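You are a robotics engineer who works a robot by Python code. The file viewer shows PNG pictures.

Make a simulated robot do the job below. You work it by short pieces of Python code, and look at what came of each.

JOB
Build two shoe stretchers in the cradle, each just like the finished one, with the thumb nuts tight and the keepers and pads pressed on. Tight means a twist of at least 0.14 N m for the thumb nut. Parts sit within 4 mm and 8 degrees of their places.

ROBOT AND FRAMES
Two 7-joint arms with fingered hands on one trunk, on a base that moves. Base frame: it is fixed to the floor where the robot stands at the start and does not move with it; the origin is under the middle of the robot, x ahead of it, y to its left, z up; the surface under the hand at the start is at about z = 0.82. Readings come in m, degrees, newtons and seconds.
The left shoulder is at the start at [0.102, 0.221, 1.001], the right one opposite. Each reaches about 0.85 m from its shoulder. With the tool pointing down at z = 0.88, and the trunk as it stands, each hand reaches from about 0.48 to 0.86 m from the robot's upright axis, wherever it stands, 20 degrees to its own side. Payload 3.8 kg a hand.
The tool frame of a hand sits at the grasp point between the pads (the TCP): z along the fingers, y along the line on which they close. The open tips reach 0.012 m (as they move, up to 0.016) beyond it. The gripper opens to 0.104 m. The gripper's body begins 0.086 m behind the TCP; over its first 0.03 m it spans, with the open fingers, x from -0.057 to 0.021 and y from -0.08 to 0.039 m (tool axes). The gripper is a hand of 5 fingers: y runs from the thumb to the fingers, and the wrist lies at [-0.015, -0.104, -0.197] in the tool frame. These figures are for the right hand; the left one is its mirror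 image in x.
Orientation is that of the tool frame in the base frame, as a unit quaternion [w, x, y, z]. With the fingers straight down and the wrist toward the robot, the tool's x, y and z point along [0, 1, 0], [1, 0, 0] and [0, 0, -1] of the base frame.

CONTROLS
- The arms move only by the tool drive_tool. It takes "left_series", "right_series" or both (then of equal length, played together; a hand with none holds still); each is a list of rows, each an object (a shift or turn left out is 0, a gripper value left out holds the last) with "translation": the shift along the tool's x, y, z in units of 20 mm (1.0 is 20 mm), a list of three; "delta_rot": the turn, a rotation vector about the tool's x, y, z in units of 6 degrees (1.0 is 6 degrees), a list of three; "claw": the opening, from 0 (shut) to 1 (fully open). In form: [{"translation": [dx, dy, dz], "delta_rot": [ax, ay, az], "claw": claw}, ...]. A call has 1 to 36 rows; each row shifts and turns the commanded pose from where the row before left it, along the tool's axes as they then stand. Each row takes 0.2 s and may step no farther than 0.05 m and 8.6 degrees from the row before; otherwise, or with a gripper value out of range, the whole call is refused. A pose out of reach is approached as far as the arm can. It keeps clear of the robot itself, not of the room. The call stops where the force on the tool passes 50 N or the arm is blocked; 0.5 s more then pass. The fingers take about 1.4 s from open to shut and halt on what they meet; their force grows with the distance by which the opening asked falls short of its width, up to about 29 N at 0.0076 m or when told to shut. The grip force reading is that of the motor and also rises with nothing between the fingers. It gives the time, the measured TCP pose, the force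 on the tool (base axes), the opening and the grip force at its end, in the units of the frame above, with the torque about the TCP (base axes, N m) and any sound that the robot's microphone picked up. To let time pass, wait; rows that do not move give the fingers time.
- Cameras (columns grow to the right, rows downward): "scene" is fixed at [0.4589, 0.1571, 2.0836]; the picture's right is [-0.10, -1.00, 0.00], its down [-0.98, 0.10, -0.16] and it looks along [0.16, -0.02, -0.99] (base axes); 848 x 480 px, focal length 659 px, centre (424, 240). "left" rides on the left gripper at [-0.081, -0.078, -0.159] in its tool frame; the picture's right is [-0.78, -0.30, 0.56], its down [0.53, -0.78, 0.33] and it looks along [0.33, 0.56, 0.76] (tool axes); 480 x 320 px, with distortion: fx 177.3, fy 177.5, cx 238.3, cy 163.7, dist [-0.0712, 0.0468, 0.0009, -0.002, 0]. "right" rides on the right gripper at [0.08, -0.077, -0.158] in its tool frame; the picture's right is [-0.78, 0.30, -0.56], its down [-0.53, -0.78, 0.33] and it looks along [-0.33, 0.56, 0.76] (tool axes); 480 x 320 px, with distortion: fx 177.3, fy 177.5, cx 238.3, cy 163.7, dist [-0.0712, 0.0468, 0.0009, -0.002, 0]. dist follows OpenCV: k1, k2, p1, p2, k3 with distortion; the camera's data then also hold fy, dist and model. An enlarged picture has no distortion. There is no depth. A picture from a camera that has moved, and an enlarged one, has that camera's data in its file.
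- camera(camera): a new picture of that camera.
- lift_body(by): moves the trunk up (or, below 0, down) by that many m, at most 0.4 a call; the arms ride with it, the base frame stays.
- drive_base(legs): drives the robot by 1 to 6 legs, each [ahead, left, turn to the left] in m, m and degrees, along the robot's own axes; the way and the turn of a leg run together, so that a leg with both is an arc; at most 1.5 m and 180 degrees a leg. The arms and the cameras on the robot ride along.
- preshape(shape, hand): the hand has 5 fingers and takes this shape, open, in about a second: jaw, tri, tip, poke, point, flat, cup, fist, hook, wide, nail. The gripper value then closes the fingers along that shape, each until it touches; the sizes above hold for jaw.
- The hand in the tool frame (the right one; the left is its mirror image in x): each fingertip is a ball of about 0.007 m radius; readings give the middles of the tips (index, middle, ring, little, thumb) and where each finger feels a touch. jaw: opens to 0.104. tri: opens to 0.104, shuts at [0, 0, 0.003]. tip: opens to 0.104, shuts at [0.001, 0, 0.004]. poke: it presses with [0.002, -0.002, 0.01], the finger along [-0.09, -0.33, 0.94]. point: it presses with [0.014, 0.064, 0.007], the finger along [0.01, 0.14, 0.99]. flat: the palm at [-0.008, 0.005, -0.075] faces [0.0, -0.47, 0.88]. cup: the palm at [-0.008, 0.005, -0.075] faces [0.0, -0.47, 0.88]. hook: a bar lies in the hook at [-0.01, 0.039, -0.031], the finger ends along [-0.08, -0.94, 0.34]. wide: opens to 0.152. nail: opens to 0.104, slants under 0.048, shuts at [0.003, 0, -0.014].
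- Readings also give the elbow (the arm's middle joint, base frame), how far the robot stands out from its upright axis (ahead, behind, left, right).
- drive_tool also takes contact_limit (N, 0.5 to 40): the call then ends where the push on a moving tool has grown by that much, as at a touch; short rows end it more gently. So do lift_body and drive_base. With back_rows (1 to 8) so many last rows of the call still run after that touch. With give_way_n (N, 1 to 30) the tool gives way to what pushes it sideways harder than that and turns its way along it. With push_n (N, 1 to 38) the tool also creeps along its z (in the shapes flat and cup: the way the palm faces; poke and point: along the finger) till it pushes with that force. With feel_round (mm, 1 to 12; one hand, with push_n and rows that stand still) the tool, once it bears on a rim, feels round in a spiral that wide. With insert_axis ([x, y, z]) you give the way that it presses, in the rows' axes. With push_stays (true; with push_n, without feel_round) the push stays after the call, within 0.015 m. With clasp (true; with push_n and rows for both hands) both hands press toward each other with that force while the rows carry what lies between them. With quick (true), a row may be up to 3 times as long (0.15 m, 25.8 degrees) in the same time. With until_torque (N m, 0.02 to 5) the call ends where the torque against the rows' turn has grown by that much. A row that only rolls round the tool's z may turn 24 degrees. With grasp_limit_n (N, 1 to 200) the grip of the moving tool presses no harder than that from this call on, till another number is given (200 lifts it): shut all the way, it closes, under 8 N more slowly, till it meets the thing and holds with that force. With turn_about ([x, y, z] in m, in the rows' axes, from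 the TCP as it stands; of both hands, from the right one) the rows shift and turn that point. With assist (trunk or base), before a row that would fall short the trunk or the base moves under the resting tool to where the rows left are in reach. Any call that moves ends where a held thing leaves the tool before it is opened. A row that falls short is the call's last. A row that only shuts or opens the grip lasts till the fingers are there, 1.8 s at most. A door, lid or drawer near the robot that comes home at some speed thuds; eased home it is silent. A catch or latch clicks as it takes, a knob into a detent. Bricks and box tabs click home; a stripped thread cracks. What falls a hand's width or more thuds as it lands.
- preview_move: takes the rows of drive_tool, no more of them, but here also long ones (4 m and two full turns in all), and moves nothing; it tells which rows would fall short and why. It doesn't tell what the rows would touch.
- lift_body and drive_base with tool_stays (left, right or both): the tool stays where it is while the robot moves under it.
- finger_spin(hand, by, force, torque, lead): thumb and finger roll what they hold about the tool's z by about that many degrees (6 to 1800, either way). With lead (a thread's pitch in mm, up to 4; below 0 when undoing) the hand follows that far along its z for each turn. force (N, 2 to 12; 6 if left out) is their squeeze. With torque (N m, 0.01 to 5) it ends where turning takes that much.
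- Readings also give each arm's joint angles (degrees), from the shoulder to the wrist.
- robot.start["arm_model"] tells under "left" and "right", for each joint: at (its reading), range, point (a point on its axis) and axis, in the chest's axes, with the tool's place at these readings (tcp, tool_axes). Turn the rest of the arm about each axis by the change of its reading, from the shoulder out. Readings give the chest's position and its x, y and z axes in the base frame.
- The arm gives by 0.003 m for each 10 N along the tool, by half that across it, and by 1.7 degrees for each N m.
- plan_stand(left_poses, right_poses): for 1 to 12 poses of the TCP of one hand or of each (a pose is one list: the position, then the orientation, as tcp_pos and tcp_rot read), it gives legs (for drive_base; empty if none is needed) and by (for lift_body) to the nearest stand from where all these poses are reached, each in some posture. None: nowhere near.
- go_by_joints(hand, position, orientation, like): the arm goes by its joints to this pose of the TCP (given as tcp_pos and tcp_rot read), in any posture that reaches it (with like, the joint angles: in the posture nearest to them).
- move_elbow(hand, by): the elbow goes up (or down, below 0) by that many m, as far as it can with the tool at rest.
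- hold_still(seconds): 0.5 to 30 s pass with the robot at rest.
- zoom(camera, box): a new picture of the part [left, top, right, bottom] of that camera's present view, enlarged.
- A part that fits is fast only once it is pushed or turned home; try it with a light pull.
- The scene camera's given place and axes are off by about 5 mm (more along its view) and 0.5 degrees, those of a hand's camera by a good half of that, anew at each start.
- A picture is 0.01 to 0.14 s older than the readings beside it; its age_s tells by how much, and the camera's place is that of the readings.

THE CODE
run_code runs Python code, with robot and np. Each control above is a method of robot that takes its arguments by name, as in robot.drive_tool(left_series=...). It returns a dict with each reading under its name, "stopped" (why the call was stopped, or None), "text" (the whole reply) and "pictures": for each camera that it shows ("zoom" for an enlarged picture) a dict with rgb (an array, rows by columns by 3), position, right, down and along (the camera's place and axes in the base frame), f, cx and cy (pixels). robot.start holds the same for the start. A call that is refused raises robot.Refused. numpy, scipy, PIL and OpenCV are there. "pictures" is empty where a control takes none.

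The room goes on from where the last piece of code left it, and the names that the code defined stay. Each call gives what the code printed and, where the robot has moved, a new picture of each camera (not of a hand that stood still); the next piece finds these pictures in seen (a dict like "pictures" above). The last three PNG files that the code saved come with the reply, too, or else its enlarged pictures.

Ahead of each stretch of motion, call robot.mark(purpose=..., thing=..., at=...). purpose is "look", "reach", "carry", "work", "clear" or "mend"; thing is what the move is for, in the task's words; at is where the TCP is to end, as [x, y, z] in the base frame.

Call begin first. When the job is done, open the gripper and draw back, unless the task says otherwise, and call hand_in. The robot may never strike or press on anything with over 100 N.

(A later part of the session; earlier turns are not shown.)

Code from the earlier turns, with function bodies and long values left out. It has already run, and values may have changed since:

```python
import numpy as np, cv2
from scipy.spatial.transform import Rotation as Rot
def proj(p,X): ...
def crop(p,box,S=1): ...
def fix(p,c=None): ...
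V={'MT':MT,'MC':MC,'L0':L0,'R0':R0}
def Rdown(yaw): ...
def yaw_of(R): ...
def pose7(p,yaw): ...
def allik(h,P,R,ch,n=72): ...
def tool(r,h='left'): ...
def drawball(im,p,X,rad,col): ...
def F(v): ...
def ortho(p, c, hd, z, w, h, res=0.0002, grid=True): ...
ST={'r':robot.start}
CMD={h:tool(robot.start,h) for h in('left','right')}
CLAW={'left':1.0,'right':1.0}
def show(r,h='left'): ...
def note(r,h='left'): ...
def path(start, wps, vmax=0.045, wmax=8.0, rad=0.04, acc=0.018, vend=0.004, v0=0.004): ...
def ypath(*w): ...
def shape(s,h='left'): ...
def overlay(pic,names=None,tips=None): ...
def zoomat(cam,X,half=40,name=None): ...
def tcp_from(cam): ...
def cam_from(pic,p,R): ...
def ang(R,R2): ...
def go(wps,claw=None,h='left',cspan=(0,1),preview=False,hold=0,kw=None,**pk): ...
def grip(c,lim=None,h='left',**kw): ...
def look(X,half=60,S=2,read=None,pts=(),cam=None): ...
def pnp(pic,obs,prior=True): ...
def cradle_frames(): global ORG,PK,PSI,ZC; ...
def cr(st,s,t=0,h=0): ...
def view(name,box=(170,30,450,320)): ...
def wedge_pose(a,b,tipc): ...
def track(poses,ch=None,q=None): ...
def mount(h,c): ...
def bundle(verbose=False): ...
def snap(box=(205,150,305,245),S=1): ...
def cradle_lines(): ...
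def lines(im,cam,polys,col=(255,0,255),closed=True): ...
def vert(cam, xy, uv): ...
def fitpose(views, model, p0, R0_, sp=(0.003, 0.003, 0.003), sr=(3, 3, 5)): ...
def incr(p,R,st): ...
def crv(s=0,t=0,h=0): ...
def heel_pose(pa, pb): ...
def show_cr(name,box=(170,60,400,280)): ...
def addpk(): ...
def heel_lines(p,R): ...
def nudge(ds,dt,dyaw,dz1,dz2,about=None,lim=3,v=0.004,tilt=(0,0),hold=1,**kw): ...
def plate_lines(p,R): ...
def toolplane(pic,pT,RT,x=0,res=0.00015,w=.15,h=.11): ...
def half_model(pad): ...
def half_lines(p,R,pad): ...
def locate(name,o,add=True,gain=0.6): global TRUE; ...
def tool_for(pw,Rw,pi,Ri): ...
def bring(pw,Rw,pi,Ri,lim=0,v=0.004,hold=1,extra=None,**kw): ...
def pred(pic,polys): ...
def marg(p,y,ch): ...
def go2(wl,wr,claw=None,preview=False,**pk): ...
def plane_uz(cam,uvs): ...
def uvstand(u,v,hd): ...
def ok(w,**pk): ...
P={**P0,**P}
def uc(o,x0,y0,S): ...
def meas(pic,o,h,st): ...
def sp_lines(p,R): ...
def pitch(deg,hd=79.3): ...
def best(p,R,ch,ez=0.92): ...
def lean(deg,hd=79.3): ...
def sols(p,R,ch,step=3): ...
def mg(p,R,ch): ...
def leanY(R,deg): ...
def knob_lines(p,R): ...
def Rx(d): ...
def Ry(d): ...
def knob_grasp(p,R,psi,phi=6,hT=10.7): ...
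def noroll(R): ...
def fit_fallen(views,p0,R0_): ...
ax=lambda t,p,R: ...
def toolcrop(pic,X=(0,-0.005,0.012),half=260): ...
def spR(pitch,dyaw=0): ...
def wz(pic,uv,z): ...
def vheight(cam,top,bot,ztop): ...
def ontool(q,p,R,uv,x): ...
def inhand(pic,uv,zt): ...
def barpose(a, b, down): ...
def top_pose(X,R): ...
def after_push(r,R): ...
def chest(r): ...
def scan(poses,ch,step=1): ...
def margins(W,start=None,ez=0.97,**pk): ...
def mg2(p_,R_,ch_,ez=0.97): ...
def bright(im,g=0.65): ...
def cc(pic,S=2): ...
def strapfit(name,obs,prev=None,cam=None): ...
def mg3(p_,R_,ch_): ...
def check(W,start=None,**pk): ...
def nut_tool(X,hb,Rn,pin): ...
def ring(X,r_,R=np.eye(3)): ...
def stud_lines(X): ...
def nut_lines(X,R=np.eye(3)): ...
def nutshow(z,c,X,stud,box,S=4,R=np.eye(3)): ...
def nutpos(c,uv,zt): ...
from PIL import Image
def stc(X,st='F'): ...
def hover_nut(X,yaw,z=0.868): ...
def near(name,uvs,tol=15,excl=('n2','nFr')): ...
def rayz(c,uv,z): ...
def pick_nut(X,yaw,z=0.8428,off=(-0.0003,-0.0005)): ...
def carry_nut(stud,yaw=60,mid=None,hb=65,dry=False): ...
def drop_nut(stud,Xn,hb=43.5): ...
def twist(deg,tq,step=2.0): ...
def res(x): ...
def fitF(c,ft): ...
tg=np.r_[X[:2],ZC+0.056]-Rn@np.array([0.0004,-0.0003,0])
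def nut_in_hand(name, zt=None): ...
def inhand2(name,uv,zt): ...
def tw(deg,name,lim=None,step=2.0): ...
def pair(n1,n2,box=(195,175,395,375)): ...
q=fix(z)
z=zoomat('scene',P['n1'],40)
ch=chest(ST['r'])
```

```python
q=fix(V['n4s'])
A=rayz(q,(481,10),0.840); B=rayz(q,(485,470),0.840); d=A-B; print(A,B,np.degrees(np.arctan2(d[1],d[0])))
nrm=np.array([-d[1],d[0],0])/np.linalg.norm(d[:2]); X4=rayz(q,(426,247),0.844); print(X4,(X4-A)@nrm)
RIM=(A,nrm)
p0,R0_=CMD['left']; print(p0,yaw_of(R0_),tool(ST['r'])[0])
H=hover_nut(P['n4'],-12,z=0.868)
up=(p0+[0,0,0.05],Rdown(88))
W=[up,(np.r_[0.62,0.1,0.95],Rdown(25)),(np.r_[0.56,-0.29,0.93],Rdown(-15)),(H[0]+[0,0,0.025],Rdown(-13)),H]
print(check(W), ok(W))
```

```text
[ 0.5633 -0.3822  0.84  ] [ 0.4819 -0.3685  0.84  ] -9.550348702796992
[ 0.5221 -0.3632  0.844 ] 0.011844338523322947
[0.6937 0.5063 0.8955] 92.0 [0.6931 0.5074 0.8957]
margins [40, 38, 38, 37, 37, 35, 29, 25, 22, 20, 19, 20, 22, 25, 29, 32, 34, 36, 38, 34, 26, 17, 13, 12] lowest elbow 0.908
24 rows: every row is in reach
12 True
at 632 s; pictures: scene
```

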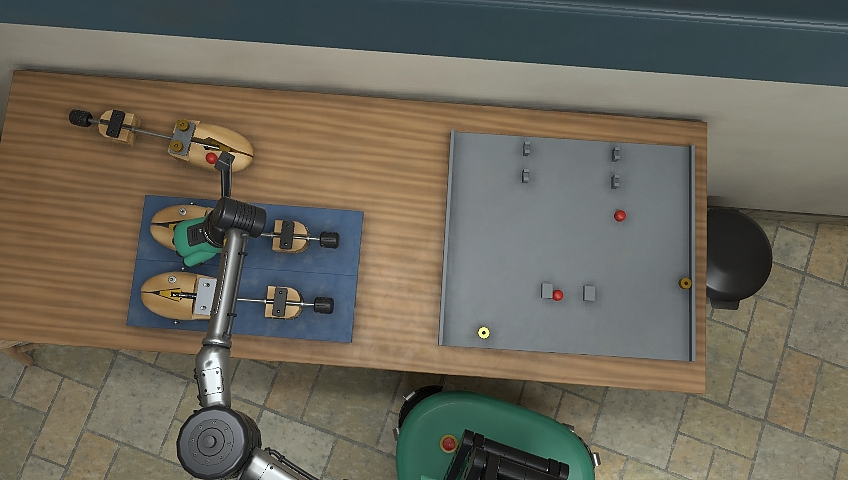

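```python
H=hover_nut(P['n4'],-14,z=0.868)
W=[up,(np.r_[0.63,0.1,0.95],Rdown(25)),(np.r_[0.56,-0.29,0.93],Rdown(-16)),(H[0]+[0,0,0.025],Rdown(-15)),H]
if check(W)>10 and ok(W):
    robot.mark(purpose='clear', thing='thumb nut', at=list(map(float,up[0])))
    r=grip(0.24,lim=8)
    if 'left_touch' not in r or abs(r['left_force'][2])<2:
        robot.mark(purpose='reach', thing='thumb nut', at=list(map(float,H[0])))
        r=go(W,claw=0.30,cspan=(0.15,0.5))
        z=view('n4h',(170,70,380,290))
        Image.fromarray(overlay(dict(z,rgb=bright(z['rgb'])),None,tips=r)).save('a.png')
        print(proj(fix(z),P['n4']))
```

```text
margins [40, 38, 38, 37, 37, 36, 31, 27, 24, 22, 21, 22, 24, 26, 30, 33, 35, 36, 38, 34, 26, 18, 14, 13] lowest elbow 0.911
24 rows: every row is in reach
t=633.0 stop=None p=[0.6931 0.507  0.8957] yaw=92.06 tilt=0.11 F=[-0.2, 0.6, 0.8] M=[0.02, -0.01, 0.03] w=0.0256 g=0.1
   q | [44.2, 85.5, -48.1, 72.8, 53.7, -89.1, 106.9] | elbow | [0.3609, 0.4349, 1.1576] | left_mean force: [-0.93, 0.14, -0.3] | left_touch: [[-0.0031, 0.0218, 0.0111], -, -, -, -] | right_mean force: [-0.13, 0.1, -0.26] | left joints allow a turn about the tool's z of: [70.0, -50.0] | stops so far: 1
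   tips [[0.0006, 0.0189, 0.0033], [0.0077, -0.0022, -0.0567], [-0.0027, -0.021, 0.003]]
t=638.3 stop=None p=[ 0.5239 -0.3621  0.8651] yaw=-13.81 tilt=0.32 F=[0.1, 0.8, 0.2] M=[0.0, -0.01, 0.0] w=0.0297 g=0.1
   q | [77.3, -10.2, -84.1, 56.8, 32.7, -80.8, 81.5] | elbow | [0.4051, 0.0054, 1.0896] | left joints allow a turn about the tool's z of: [100.0, -20.0] | stops so far: 1
   rows 24 err mm [ 1.2831  0.8156 -2.9   ] deg [ 0.3217 -0.0395  0.1922]
[471.5207 759.1191]
at 638 s; pictures: scene, left, a.png
```

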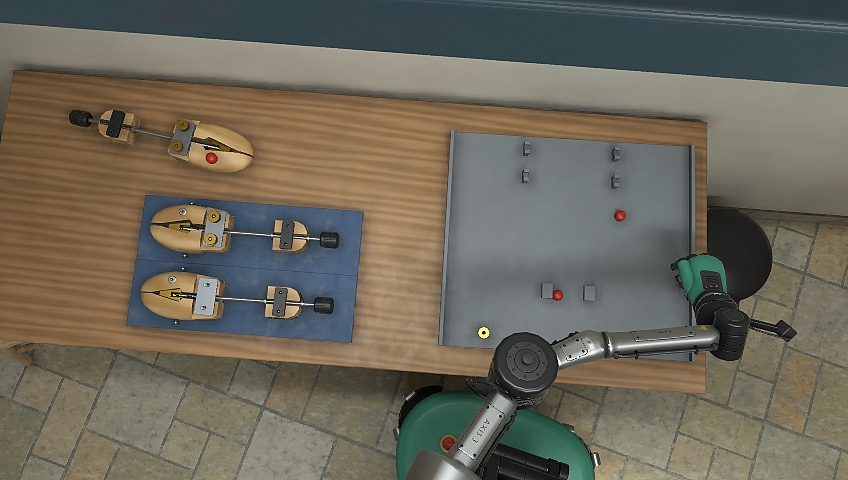

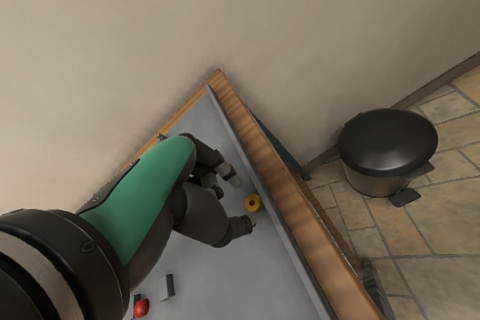

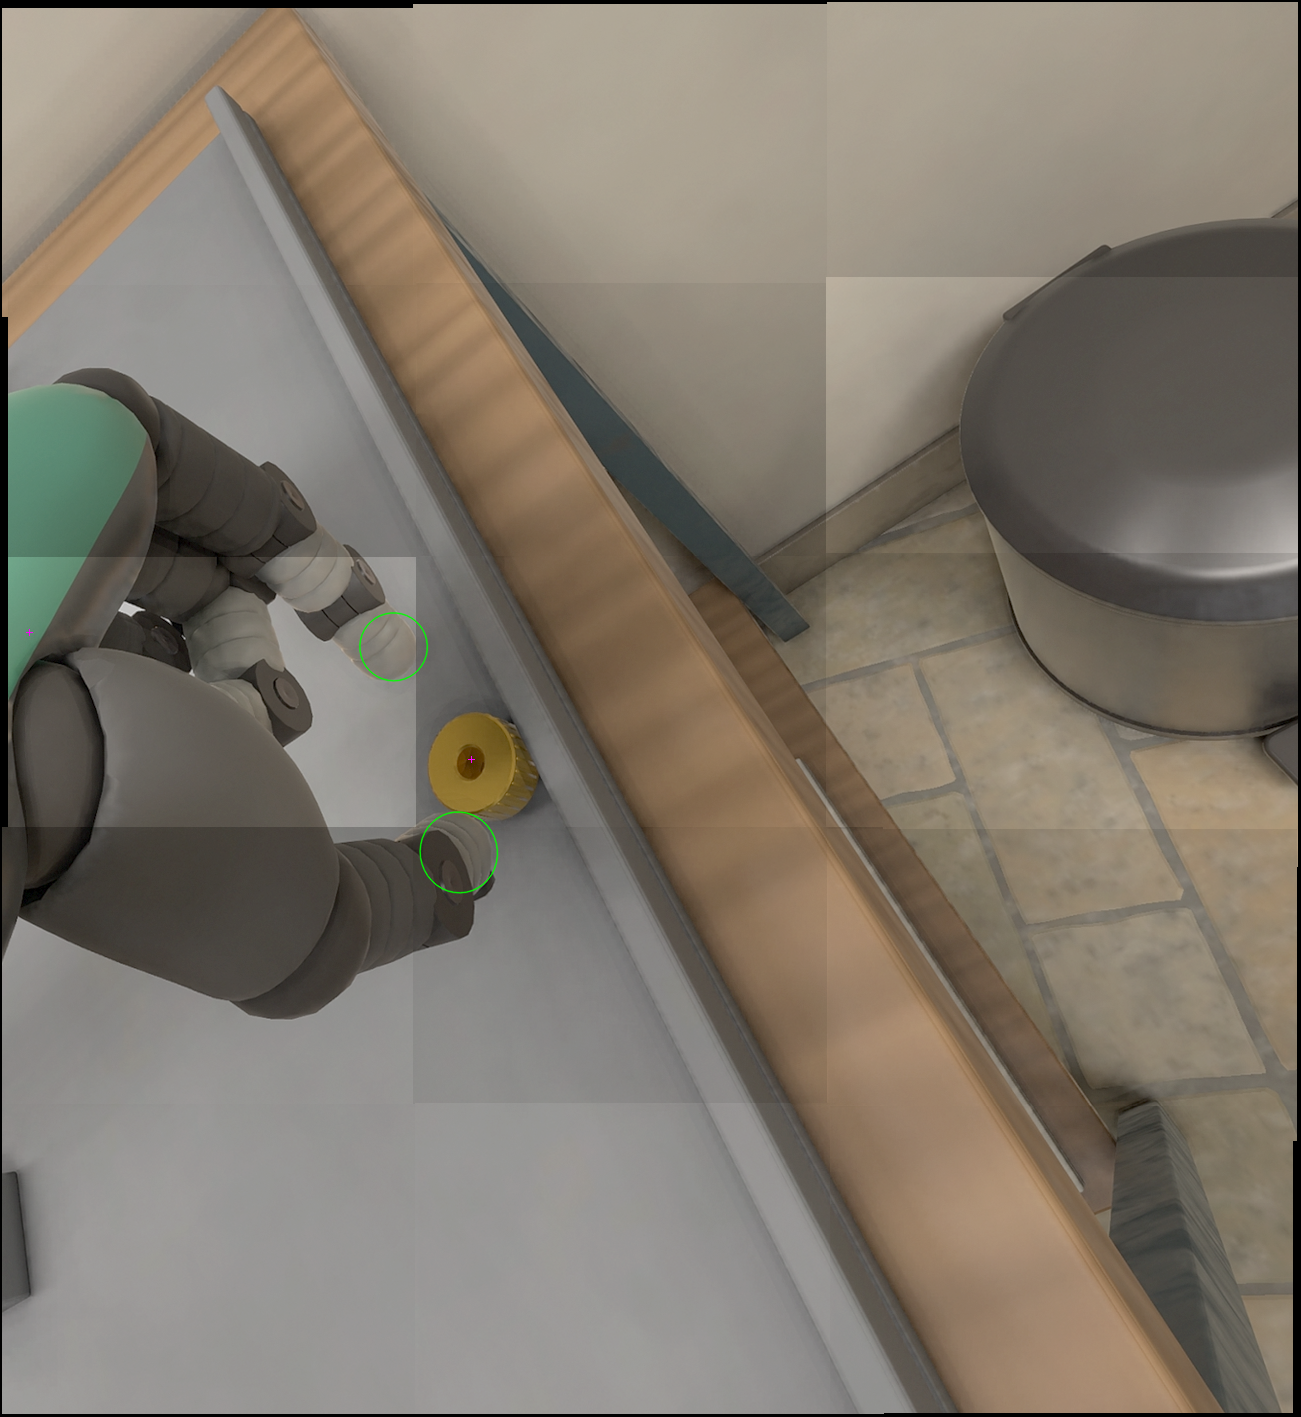

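```python
z=V['n4h']; q=fix(z); X=rayz(q,(470,762),0.844); p_,R_=tcp_from(q); print(X,p_,R_.T@(X-p_))
CMD['left']=(p_.copy(),CMD['left'][1])
Rn=Rdown(-14); tg=np.r_[X[:2],0.8422]-Rn@np.array([0.0,-0.0005,0])
robot.mark(purpose='reach', thing='thumb nut', at=list(map(float,tg)))
r=go([(tg,Rn)],kw=dict(contact_limit=3),vmax=0.01)
z,q=nut_in_hand('n4g')
Image.fromarray(bright(crop(z,(190,170,400,380),5)['rgb'])).save('a.png')
```

```text
[ 0.5218 -0.3625  0.844 ] [ 0.5231 -0.3615  0.8665] [-0.0015 -0.001   0.0225]
t=639.7 stop=None p=[ 0.5229 -0.3626  0.8405] yaw=-13.81 tilt=0.32 F=[-0.2, 0.9, 0.4] M=[0.03, -0.01, 0.0] w=0.0297 g=0.1
   q | [75.1, -11.5, -85.1, 53.7, 31.1, -78.1, 82.0] | elbow | [0.4008, -0.0002, 1.0794] | left joints allow a turn about the tool's z of: [100.0, -20.0] | stops so far: 1
   rows 3 err mm [ 0.5898 -0.0232 -1.7   ] deg [ 0.3217 -0.0395  0.1922]
at 640 s; pictures: scene, left, a.png
```

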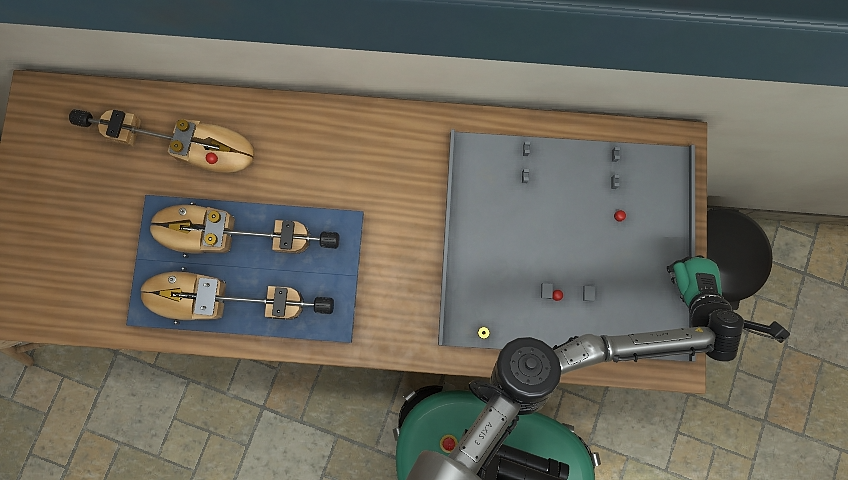

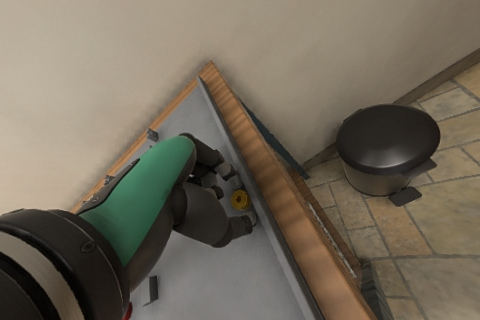

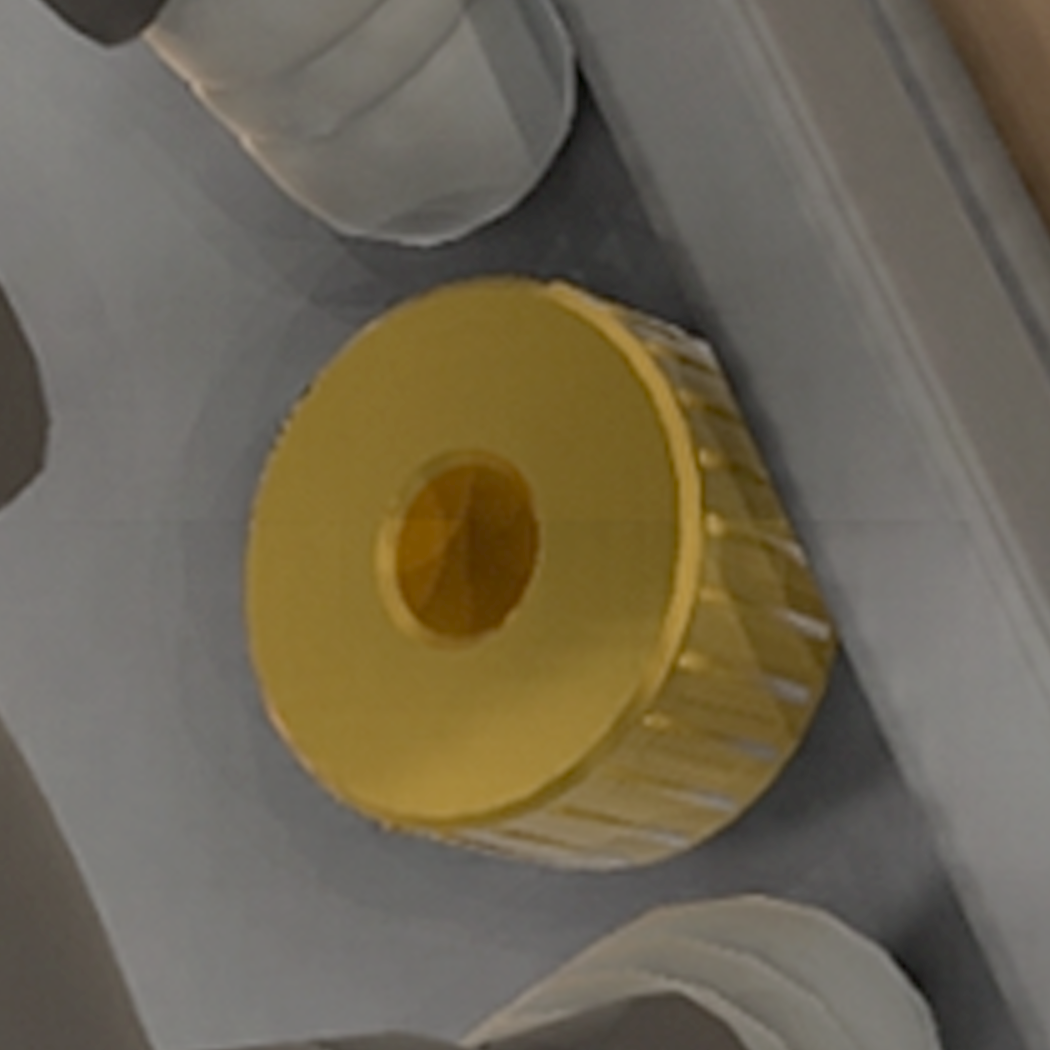

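```python
r=robot.drive_tool(left_series=[{'claw':0.0},{},{}],grasp_limit_n=8); CLAW['left']=0; note(r); print(r['left_fingertips'][0],r['left_fingertips'][4])
z,q=nut_in_hand('n4g2')
Image.fromarray(bright(crop(z,(190,170,400,380),5)['rgb'])).save('a.png')
ch=chest(r)
for n in ('sNr','sNl'):
  for y in (20,45,70,90,112):
    Q,E,m=allik('left',np.r_[P[n][:2],0.896],Rdown(y),ch,180); k=(Q[:,5]<0)&(E[:,2]>1.13)&(E[:,2]<1.22)
    i=np.where(k)[0]; i=i[np.argsort(E[i,2])]; print(n,y,[(np.degrees(Q[j]).round().astype(int).tolist(),round(float(E[j,2]),2)) for j in (i[0],i[-1])])
```

```text
t=641.4 stop=None p=[ 0.5223 -0.3634  0.8411] yaw=-13.81 tilt=0.32 F=[0.1, -0.5, -0.6] M=[-0.02, -0.01, 0.0] w=0.0144 g=8.4
   q | [75.1, -11.5, -85.1, 53.7, 31.1, -78.1, 82.0] | elbow | [0.3972, 0.0048, 1.0794] | left_mean force: [0.19, 0.04, 0.14] | left_touch: [[-0.0001, 0.0086, 0.0044], -, -, -, [-0.0014, -0.0116, 0.0038]] | right_mean force: [0.05, -0.06, 0.05] | left joints allow a turn about the tool's z of: [100.0, -20.0] | stops so far: 1
[-0.0004, 0.0138, 0.0035] [-0.0003, -0.017, 0.0034]
sNr 20 [([87, 16, 100, 99, -44, -74, -78], 1.13), ([107, 21, 108, 99, -56, -61, -90], 1.22)]
sNr 45 [([88, 8, 99, 103, -52, -58, -52], 1.13), ([75, 117, -92, 103, 56, -51, 75], 1.22)]
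sNr 70 [([-63, 66, 63, 100, 43, -81, 88], 1.13), ([66, 111, -83, 100, 57, -68, 100], 1.22)]
sNr 90 [([89, 4, 98, 94, -95, -48, 22], 1.14), ([52, 105, -69, 94, 63, -79, 115], 1.22)]
sNr 112 [([-35, 78, 37, 83, 51, -104, 121], 1.13), ([107, 13, 114, 83, -143, -45, 69], 1.22)]
sNl 20 [([107, 132, -107, 105, 65, -49, 26], 1.14), ([106, 22, 107, 105, -54, -67, -96], 1.21)]
sNl 45 [([108, 129, -109, 109, 48, -62, 62], 1.14), ([106, 14, 108, 109, -55, -49, -72], 1.22)]
sNl 70 [([112, 122, -112, 107, 42, -81, 87], 1.13), ([76, 118, -92, 107, 53, -69, 99], 1.22)]
sNl 90 [([-64, 65, 64, 102, 44, -94, 105], 1.13), ([106, 8, 110, 102, -105, -31, 15], 1.22)]
sNl 112 [([88, 6, 97, 93, -107, -56, 47], 1.13), ([107, 11, 112, 93, -135, -41, 59], 1.22)]
at 641 s; pictures: scene, left, a.png
```

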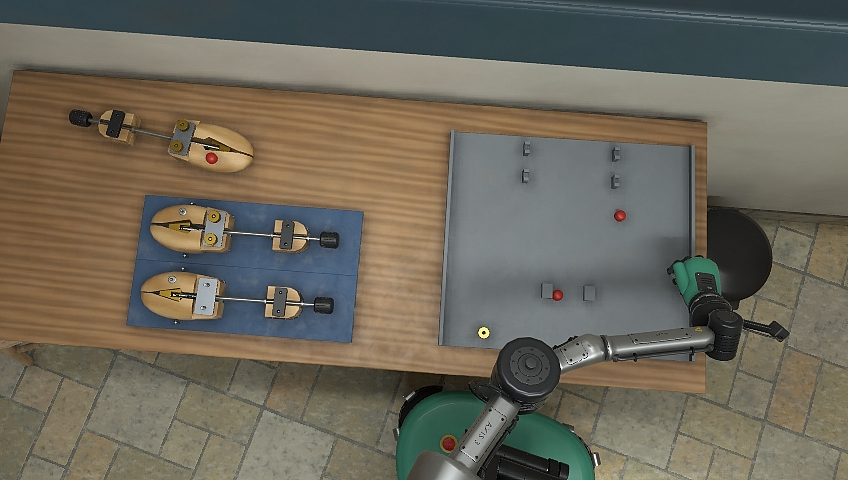

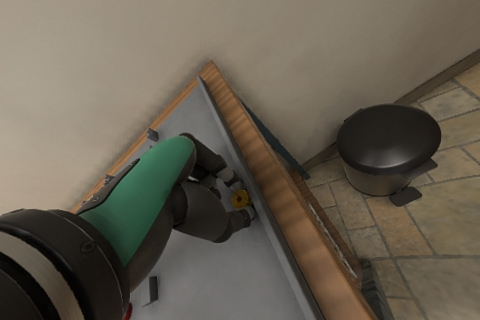

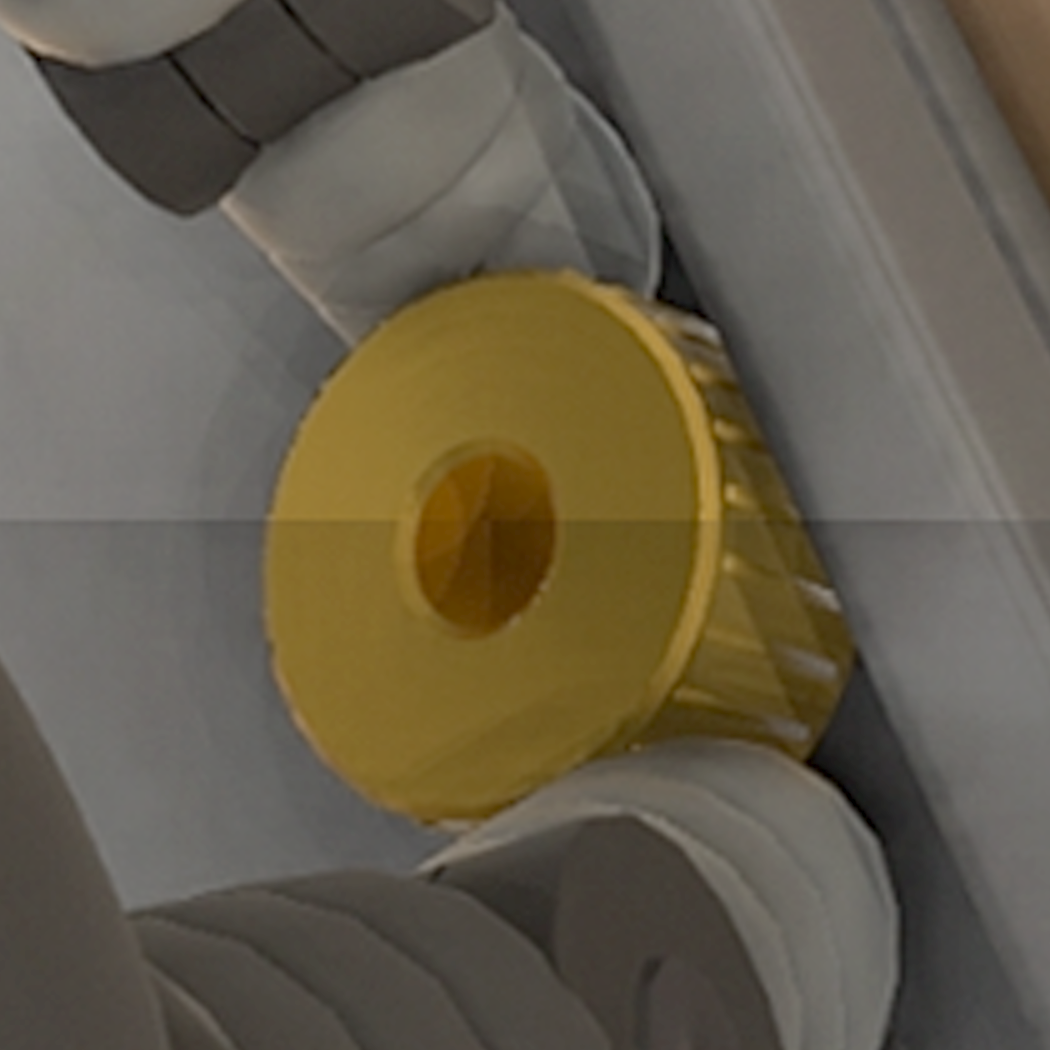

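```python
def nut_lines2(X,R=np.eye(3),grooves=True):
    L=[ring(X,3.8,R),ring(X-R@[0,0,.0007],10.45,R),ring(X-R@[0,0,.0112],10.45,R)]
    if grooves:
        for a in np.radians(np.arange(0,360,30)):
            e=R@np.array([np.cos(a),np.sin(a),0])*0.01045; L.append(np.array([X+e-R@[0,0,.0007],X+e-R@[0,0,.0112]]))
    return L
def nshow(name,uv,zt,tilt=(0,0),box=(190,170,400,380),S=4):
    z=V[name]; q=fix(z); X,xt=nutpos(q,uv,zt); p_,R_=tcp_from(q)
    Rn_=R_@Rot.from_rotvec(np.radians([tilt[0],tilt[1],0])).as_matrix()@np.diag([1,-1,-1])
    cq=crop(dict(q,rgb=z['rgb']),box,S); im=bright(cq['rgb']); print(xt*1000)
    return lines(im,cq,nut_lines2(X,Rn_),(0,255,0))
Image.fromarray(np.hstack([nshow('n4g',(190+459/5,170+547/5),-0.0025),nshow('n4g2',(190+478/5,170+538/5),-0.0022)])).save('a.png')
```

```text
[ 0.4856 -0.2932 -2.5   ]
[-0.2477 -0.2349 -2.2   ]
at 641 s; pictures: a.png
```

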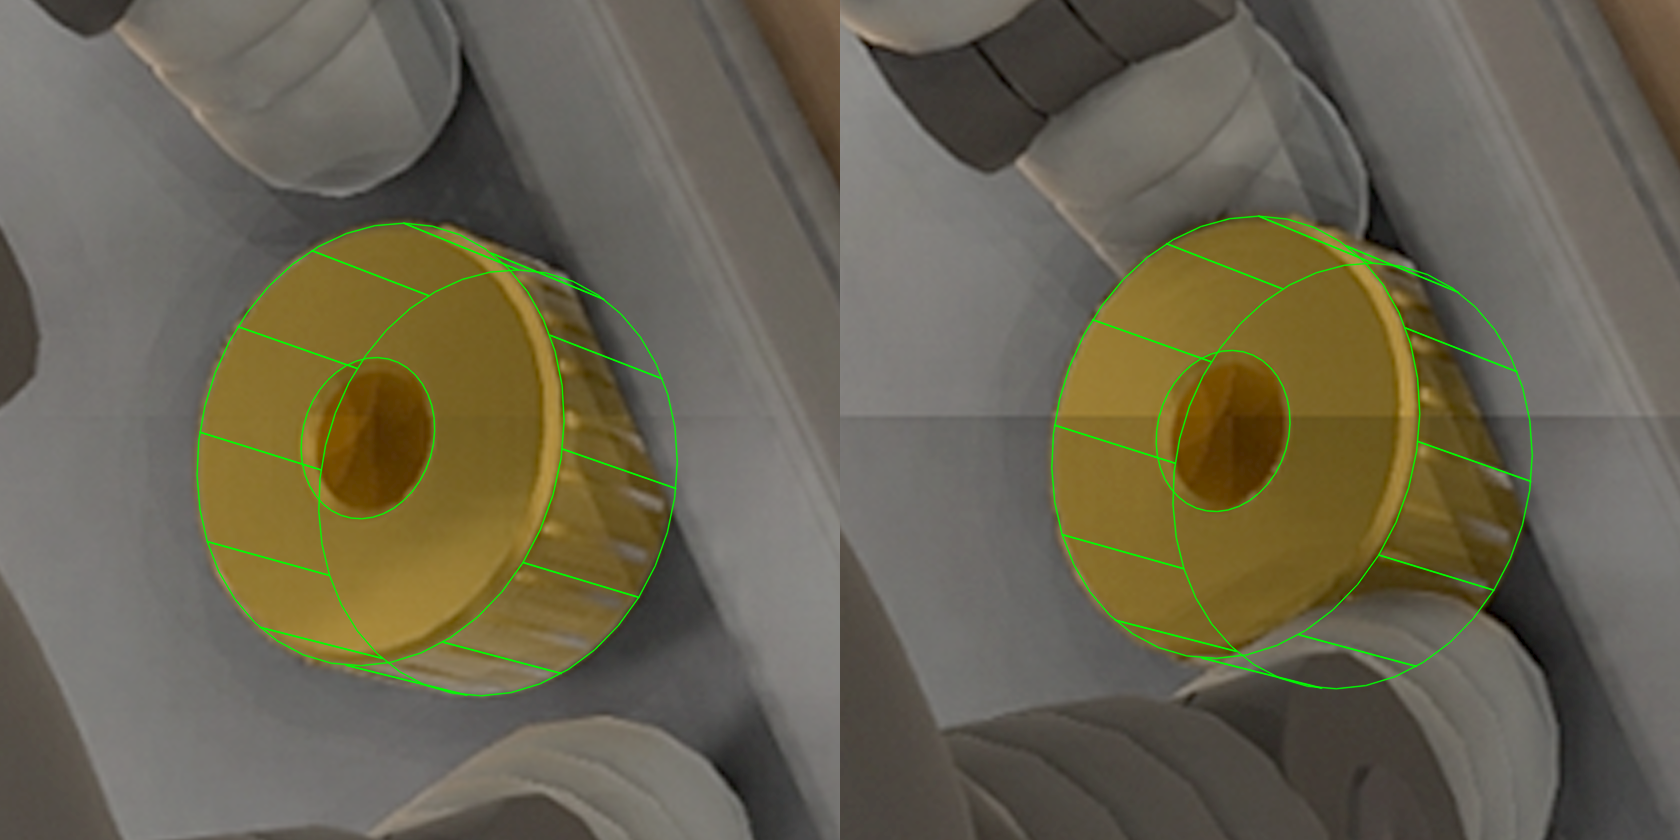

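```python
pin=np.array([-0.0003,-0.0003,-0.0022])
def carry_nut2(stud,yaw,mid,hb=65,dry=False,lift=(0,0,0.05)):
    Rn=Rdown(yaw); T=nut_tool(P[stud],hb,Rn,pin); p0,R0_=CMD['left']
    W=[(p0+lift,R0_)]+mid+[(T+[0,-0.04,0.028],Rdown(yaw-8)),(T,Rn)]
    if check(W,vmax=0.04,acc=0.014)>10 and ok(W,vmax=0.04,acc=0.014) and not dry:
        robot.mark(purpose='carry', thing='thumb nut', at=list(map(float,nut_tool(P[stud],45,Rn,pin))))
        return go(W,vmax=0.04,acc=0.014)
r=carry_nut2('sNr',112,[(np.array([0.57,-0.27,0.935]),Rdown(-12)),(np.array([0.64,0.1,0.95]),Rdown(42))],lift=(0.0005,0.003,0.06))
if r:
    z=view('n4p',(170,70,380,290))
    Image.fromarray(overlay(dict(z,rgb=bright(z['rgb'])),['cFL','cNL','post0','post1','post2','post3','sNr','sNl','nFr','nFl','mn2','padF','padN'],tips=None)).save('a.png')
```

```text
margins [13, 14, 18, 25, 32, 36, 36, 34, 32, 30, 28, 27, 24, 23, 21, 22, 25, 25, 25, 24, 24, 24, 26, 26, 29, 31, 34] lowest elbow 0.919
27 rows: every row is in reach
t=647.3 stop=None p=[0.6106 0.5206 0.9201] yaw=112.26 tilt=0.26 F=[0.1, 0.0, -0.7] M=[0.01, -0.01, 0.0] w=0.0152 g=8.4
   q | [63.1, 97.7, -71.2, 85.1, 65.3, -98.4, 126.2] | elbow | [0.3186, 0.4555, 1.1916] | left_touch: [[0.0001, 0.0086, 0.0034], -, -, -, [-0.0016, -0.0107, 0.0035]] | left joints allow a turn about the tool's z of: [100.0, -80.0] | stops so far: 1
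   rows 27 err mm [-1.0206 -1.4169  1.7698] deg [ 0.2469 -0.0688  0.2602]
at 647 s; pictures: scene, left, a.png
```

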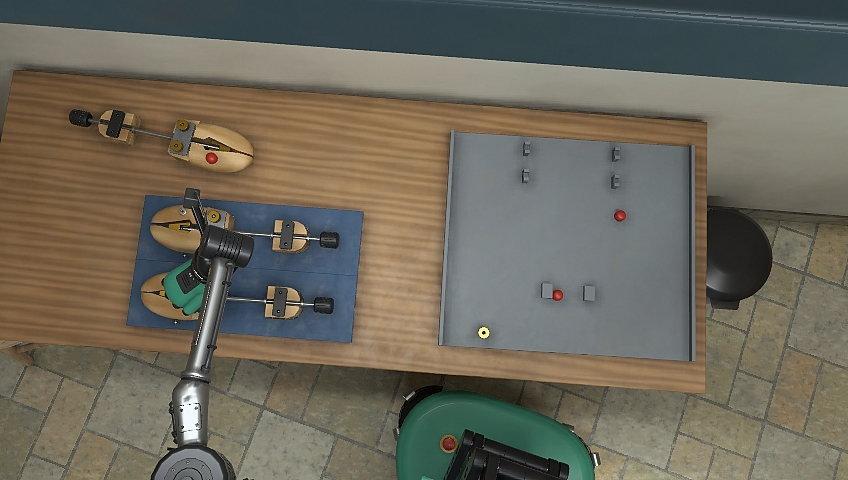

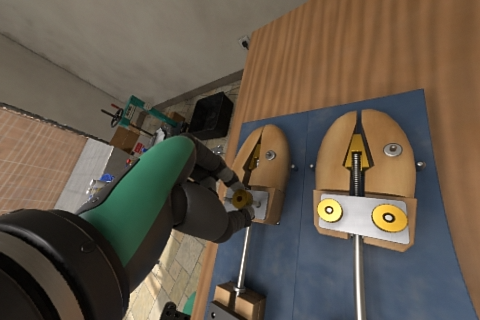

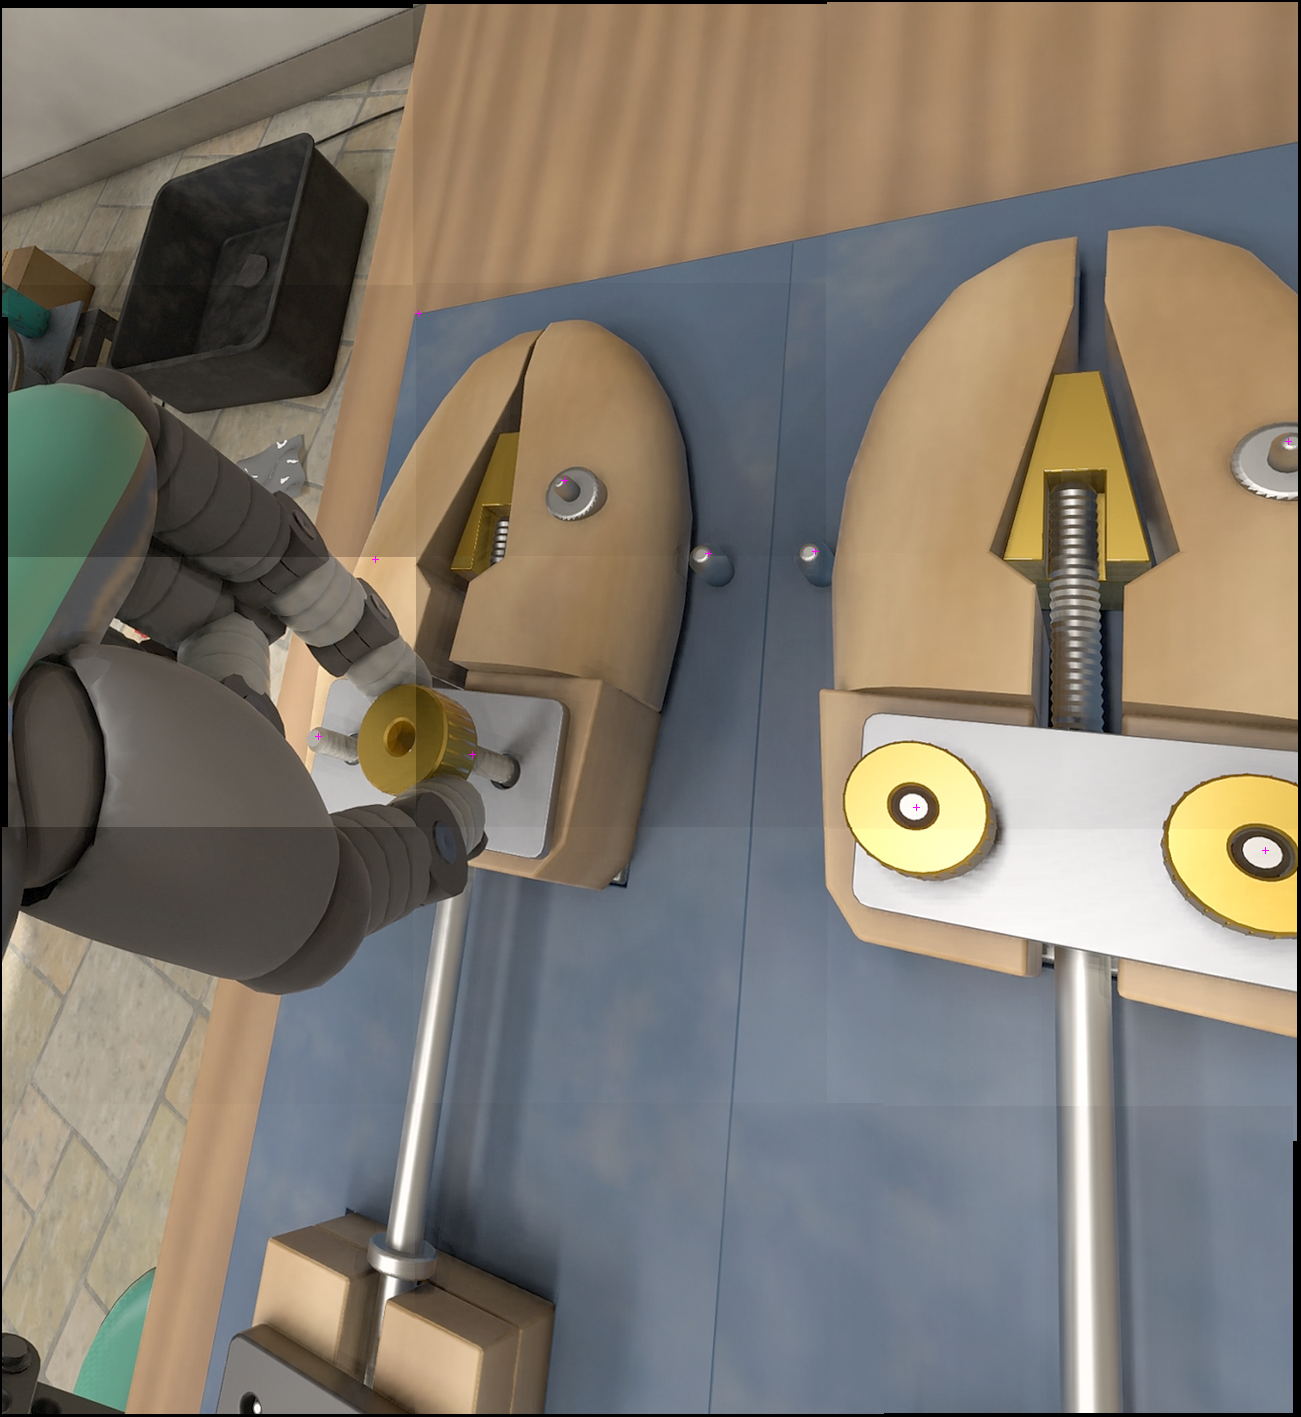

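```python
c=locate('n4p',{'cNL':(415,314),'post1':(809,552),'post2':(702,555),'sNl':(315,739),'nFl':(913,806),'nFr':(1262,851),'padN':(561,482)},add=False,gain=0)
Xn,xt=nutpos(c,(400,737),-0.0022); print(Xn,stc(Xn,'N'),xt,'offset to stud',(P['sNr']-Xn)[:2]*1000)
im=nutshow(V['n4p'],c,Xn,['sNr','sNl'],(290,660,560,850),S=5)
Image.fromarray(im).save('a.png')
Image.fromarray(nshow('n4p',(400,737),-0.0022,box=(320,660,540,850),S=5)).save('b.png')
```

```text
pnp res [-0.3, 0.6, 2.3, 0.0, 2.3, -0.7, -0.1, -0.7, -0.3, 2.5, -0.6, -0.2, -0.9, -0.7] d [0.4128 0.0655 0.359 ] [0.0883 0.1372 0.0839]
  vision tcp [0.6108 0.5208 0.9195] yaw 112.19 minus cmd [-0.8505 -1.1704  1.1867] [0.1866 0.0026 0.1856] minus reading [ 0.1701  0.2464 -0.5831]
[0.6114 0.5212 0.9217] [ -0.9 -19.9  82.2] [-0.0007  0.     -0.0022] offset to stud [0.5918 0.696 ]
[-0.7203  0.0473 -2.2   ]
at 647 s; pictures: a.png, b.png
```

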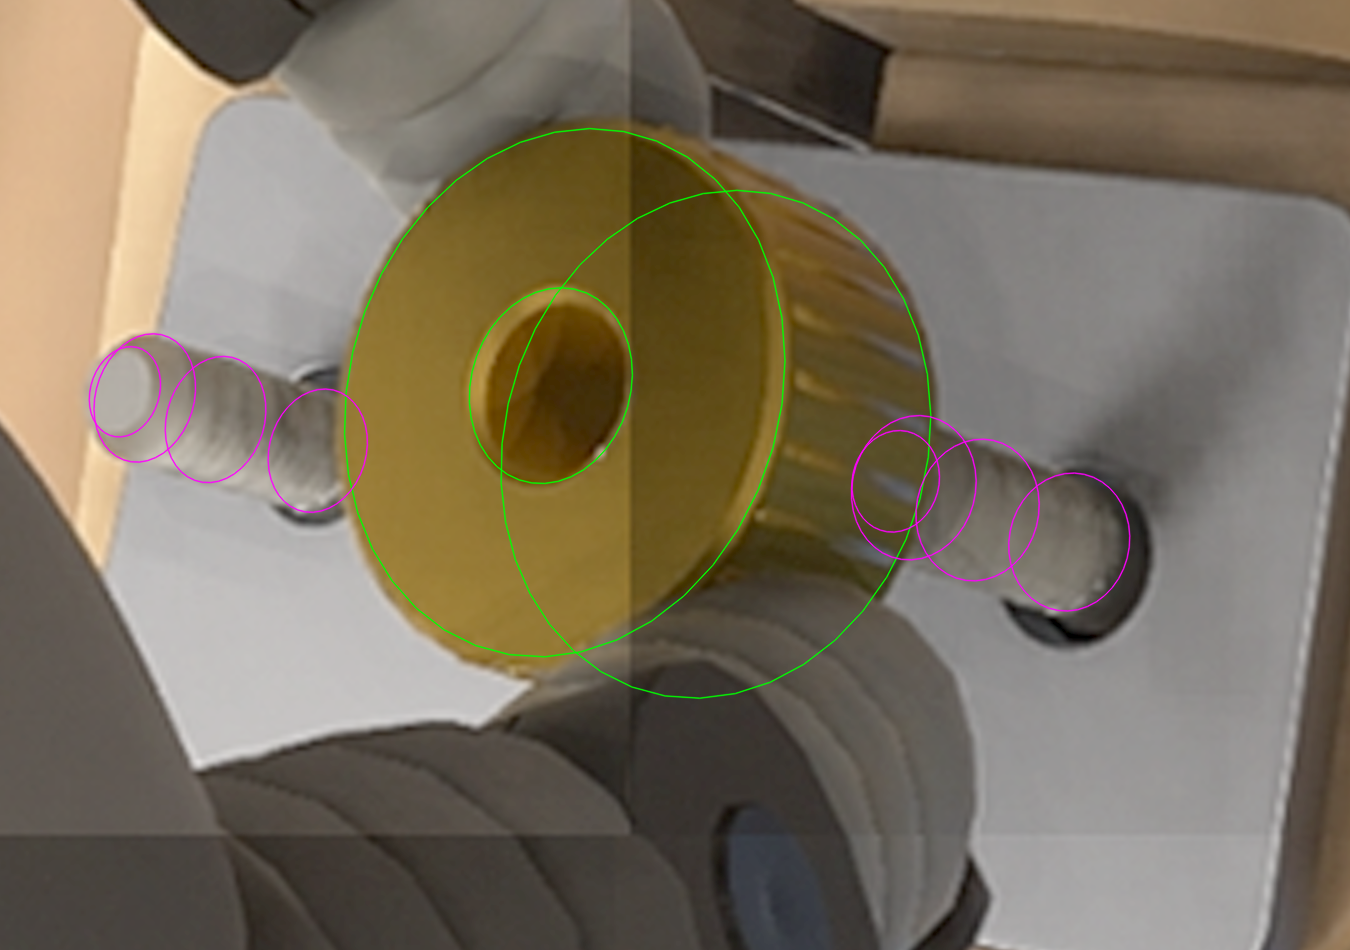

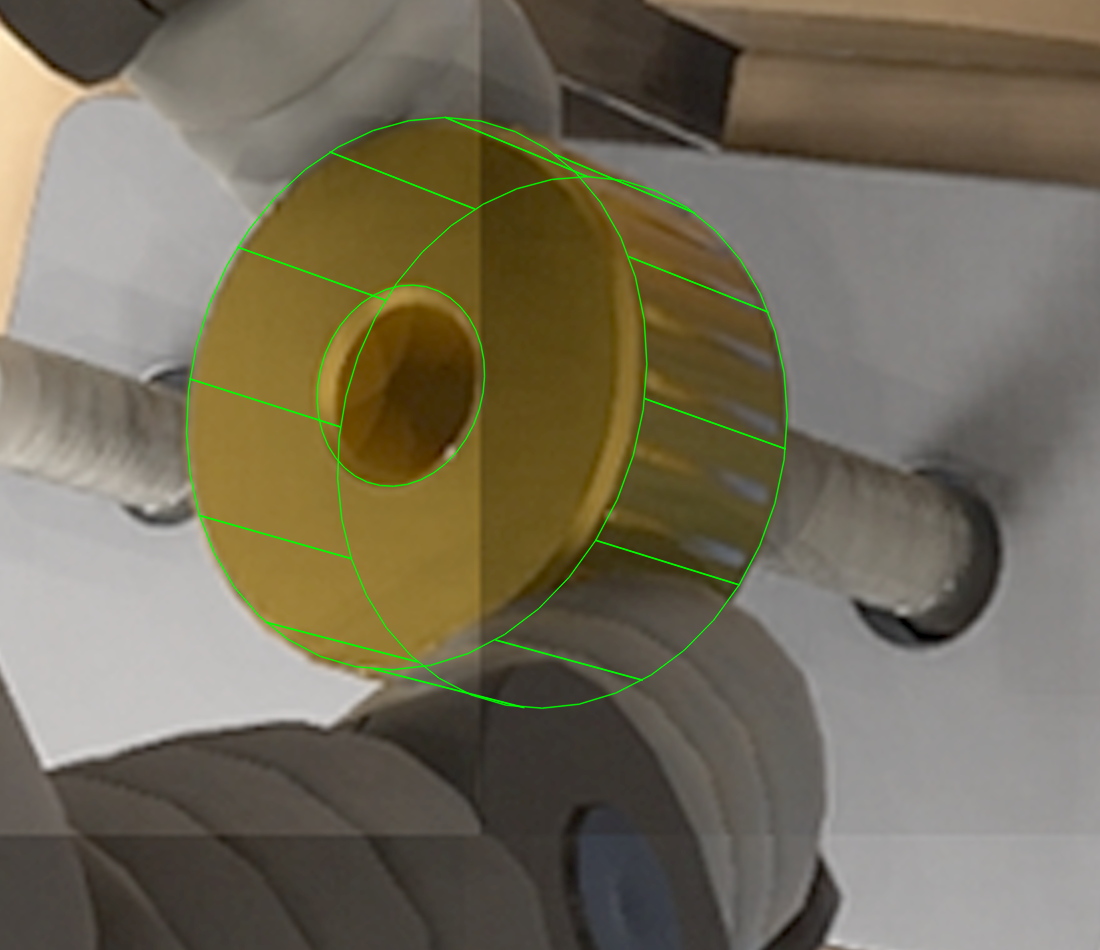

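```python
r=drop_nut('sNr',Xn,hb=44)
z,q=nut_in_hand('n4q')
Image.fromarray(bright(crop(z,(190,170,400,380),5)['rgb'])).save('a.png')
print(stc(tool(r)[0],'N'))
```

```text
t=649.4 stop=stopped in row 6 (left hand): the force on the tool changed by as much as was asked; the commanded pose now lies on the row's line, as far along as the tool got p=[0.6108 0.5224 0.898 ] yaw=112.15 tilt=0.36 F=[-0.7, -0.2, 1.1] M=[0.0, 0.01, -0.02] w=0.0151 g=8.1
   q | [61.5, 96.7, -72.8, 84.1, 65.5, -95.5, 127.6] | elbow | [0.321, 0.4577, 1.1853] | left_touch: [[0.0002, 0.0094, 0.004], -, -, -, [-0.0013, -0.0107, 0.003]] | left joints allow a turn about the tool's z of: [90.0, -80.0] | stops so far: 1 | stopped in row 6 (left hand): the force on the tool changed by as much as was asked; the commanded pose now lies on the row's line, as far along as the tool got
   rows 6 err mm [-1.4124 -0.3129  1.8575] deg [ 0.3595 -0.0469  0.1477]
[  0.2 -19.1  58.5]
at 649 s; pictures: scene, left, a.png
```

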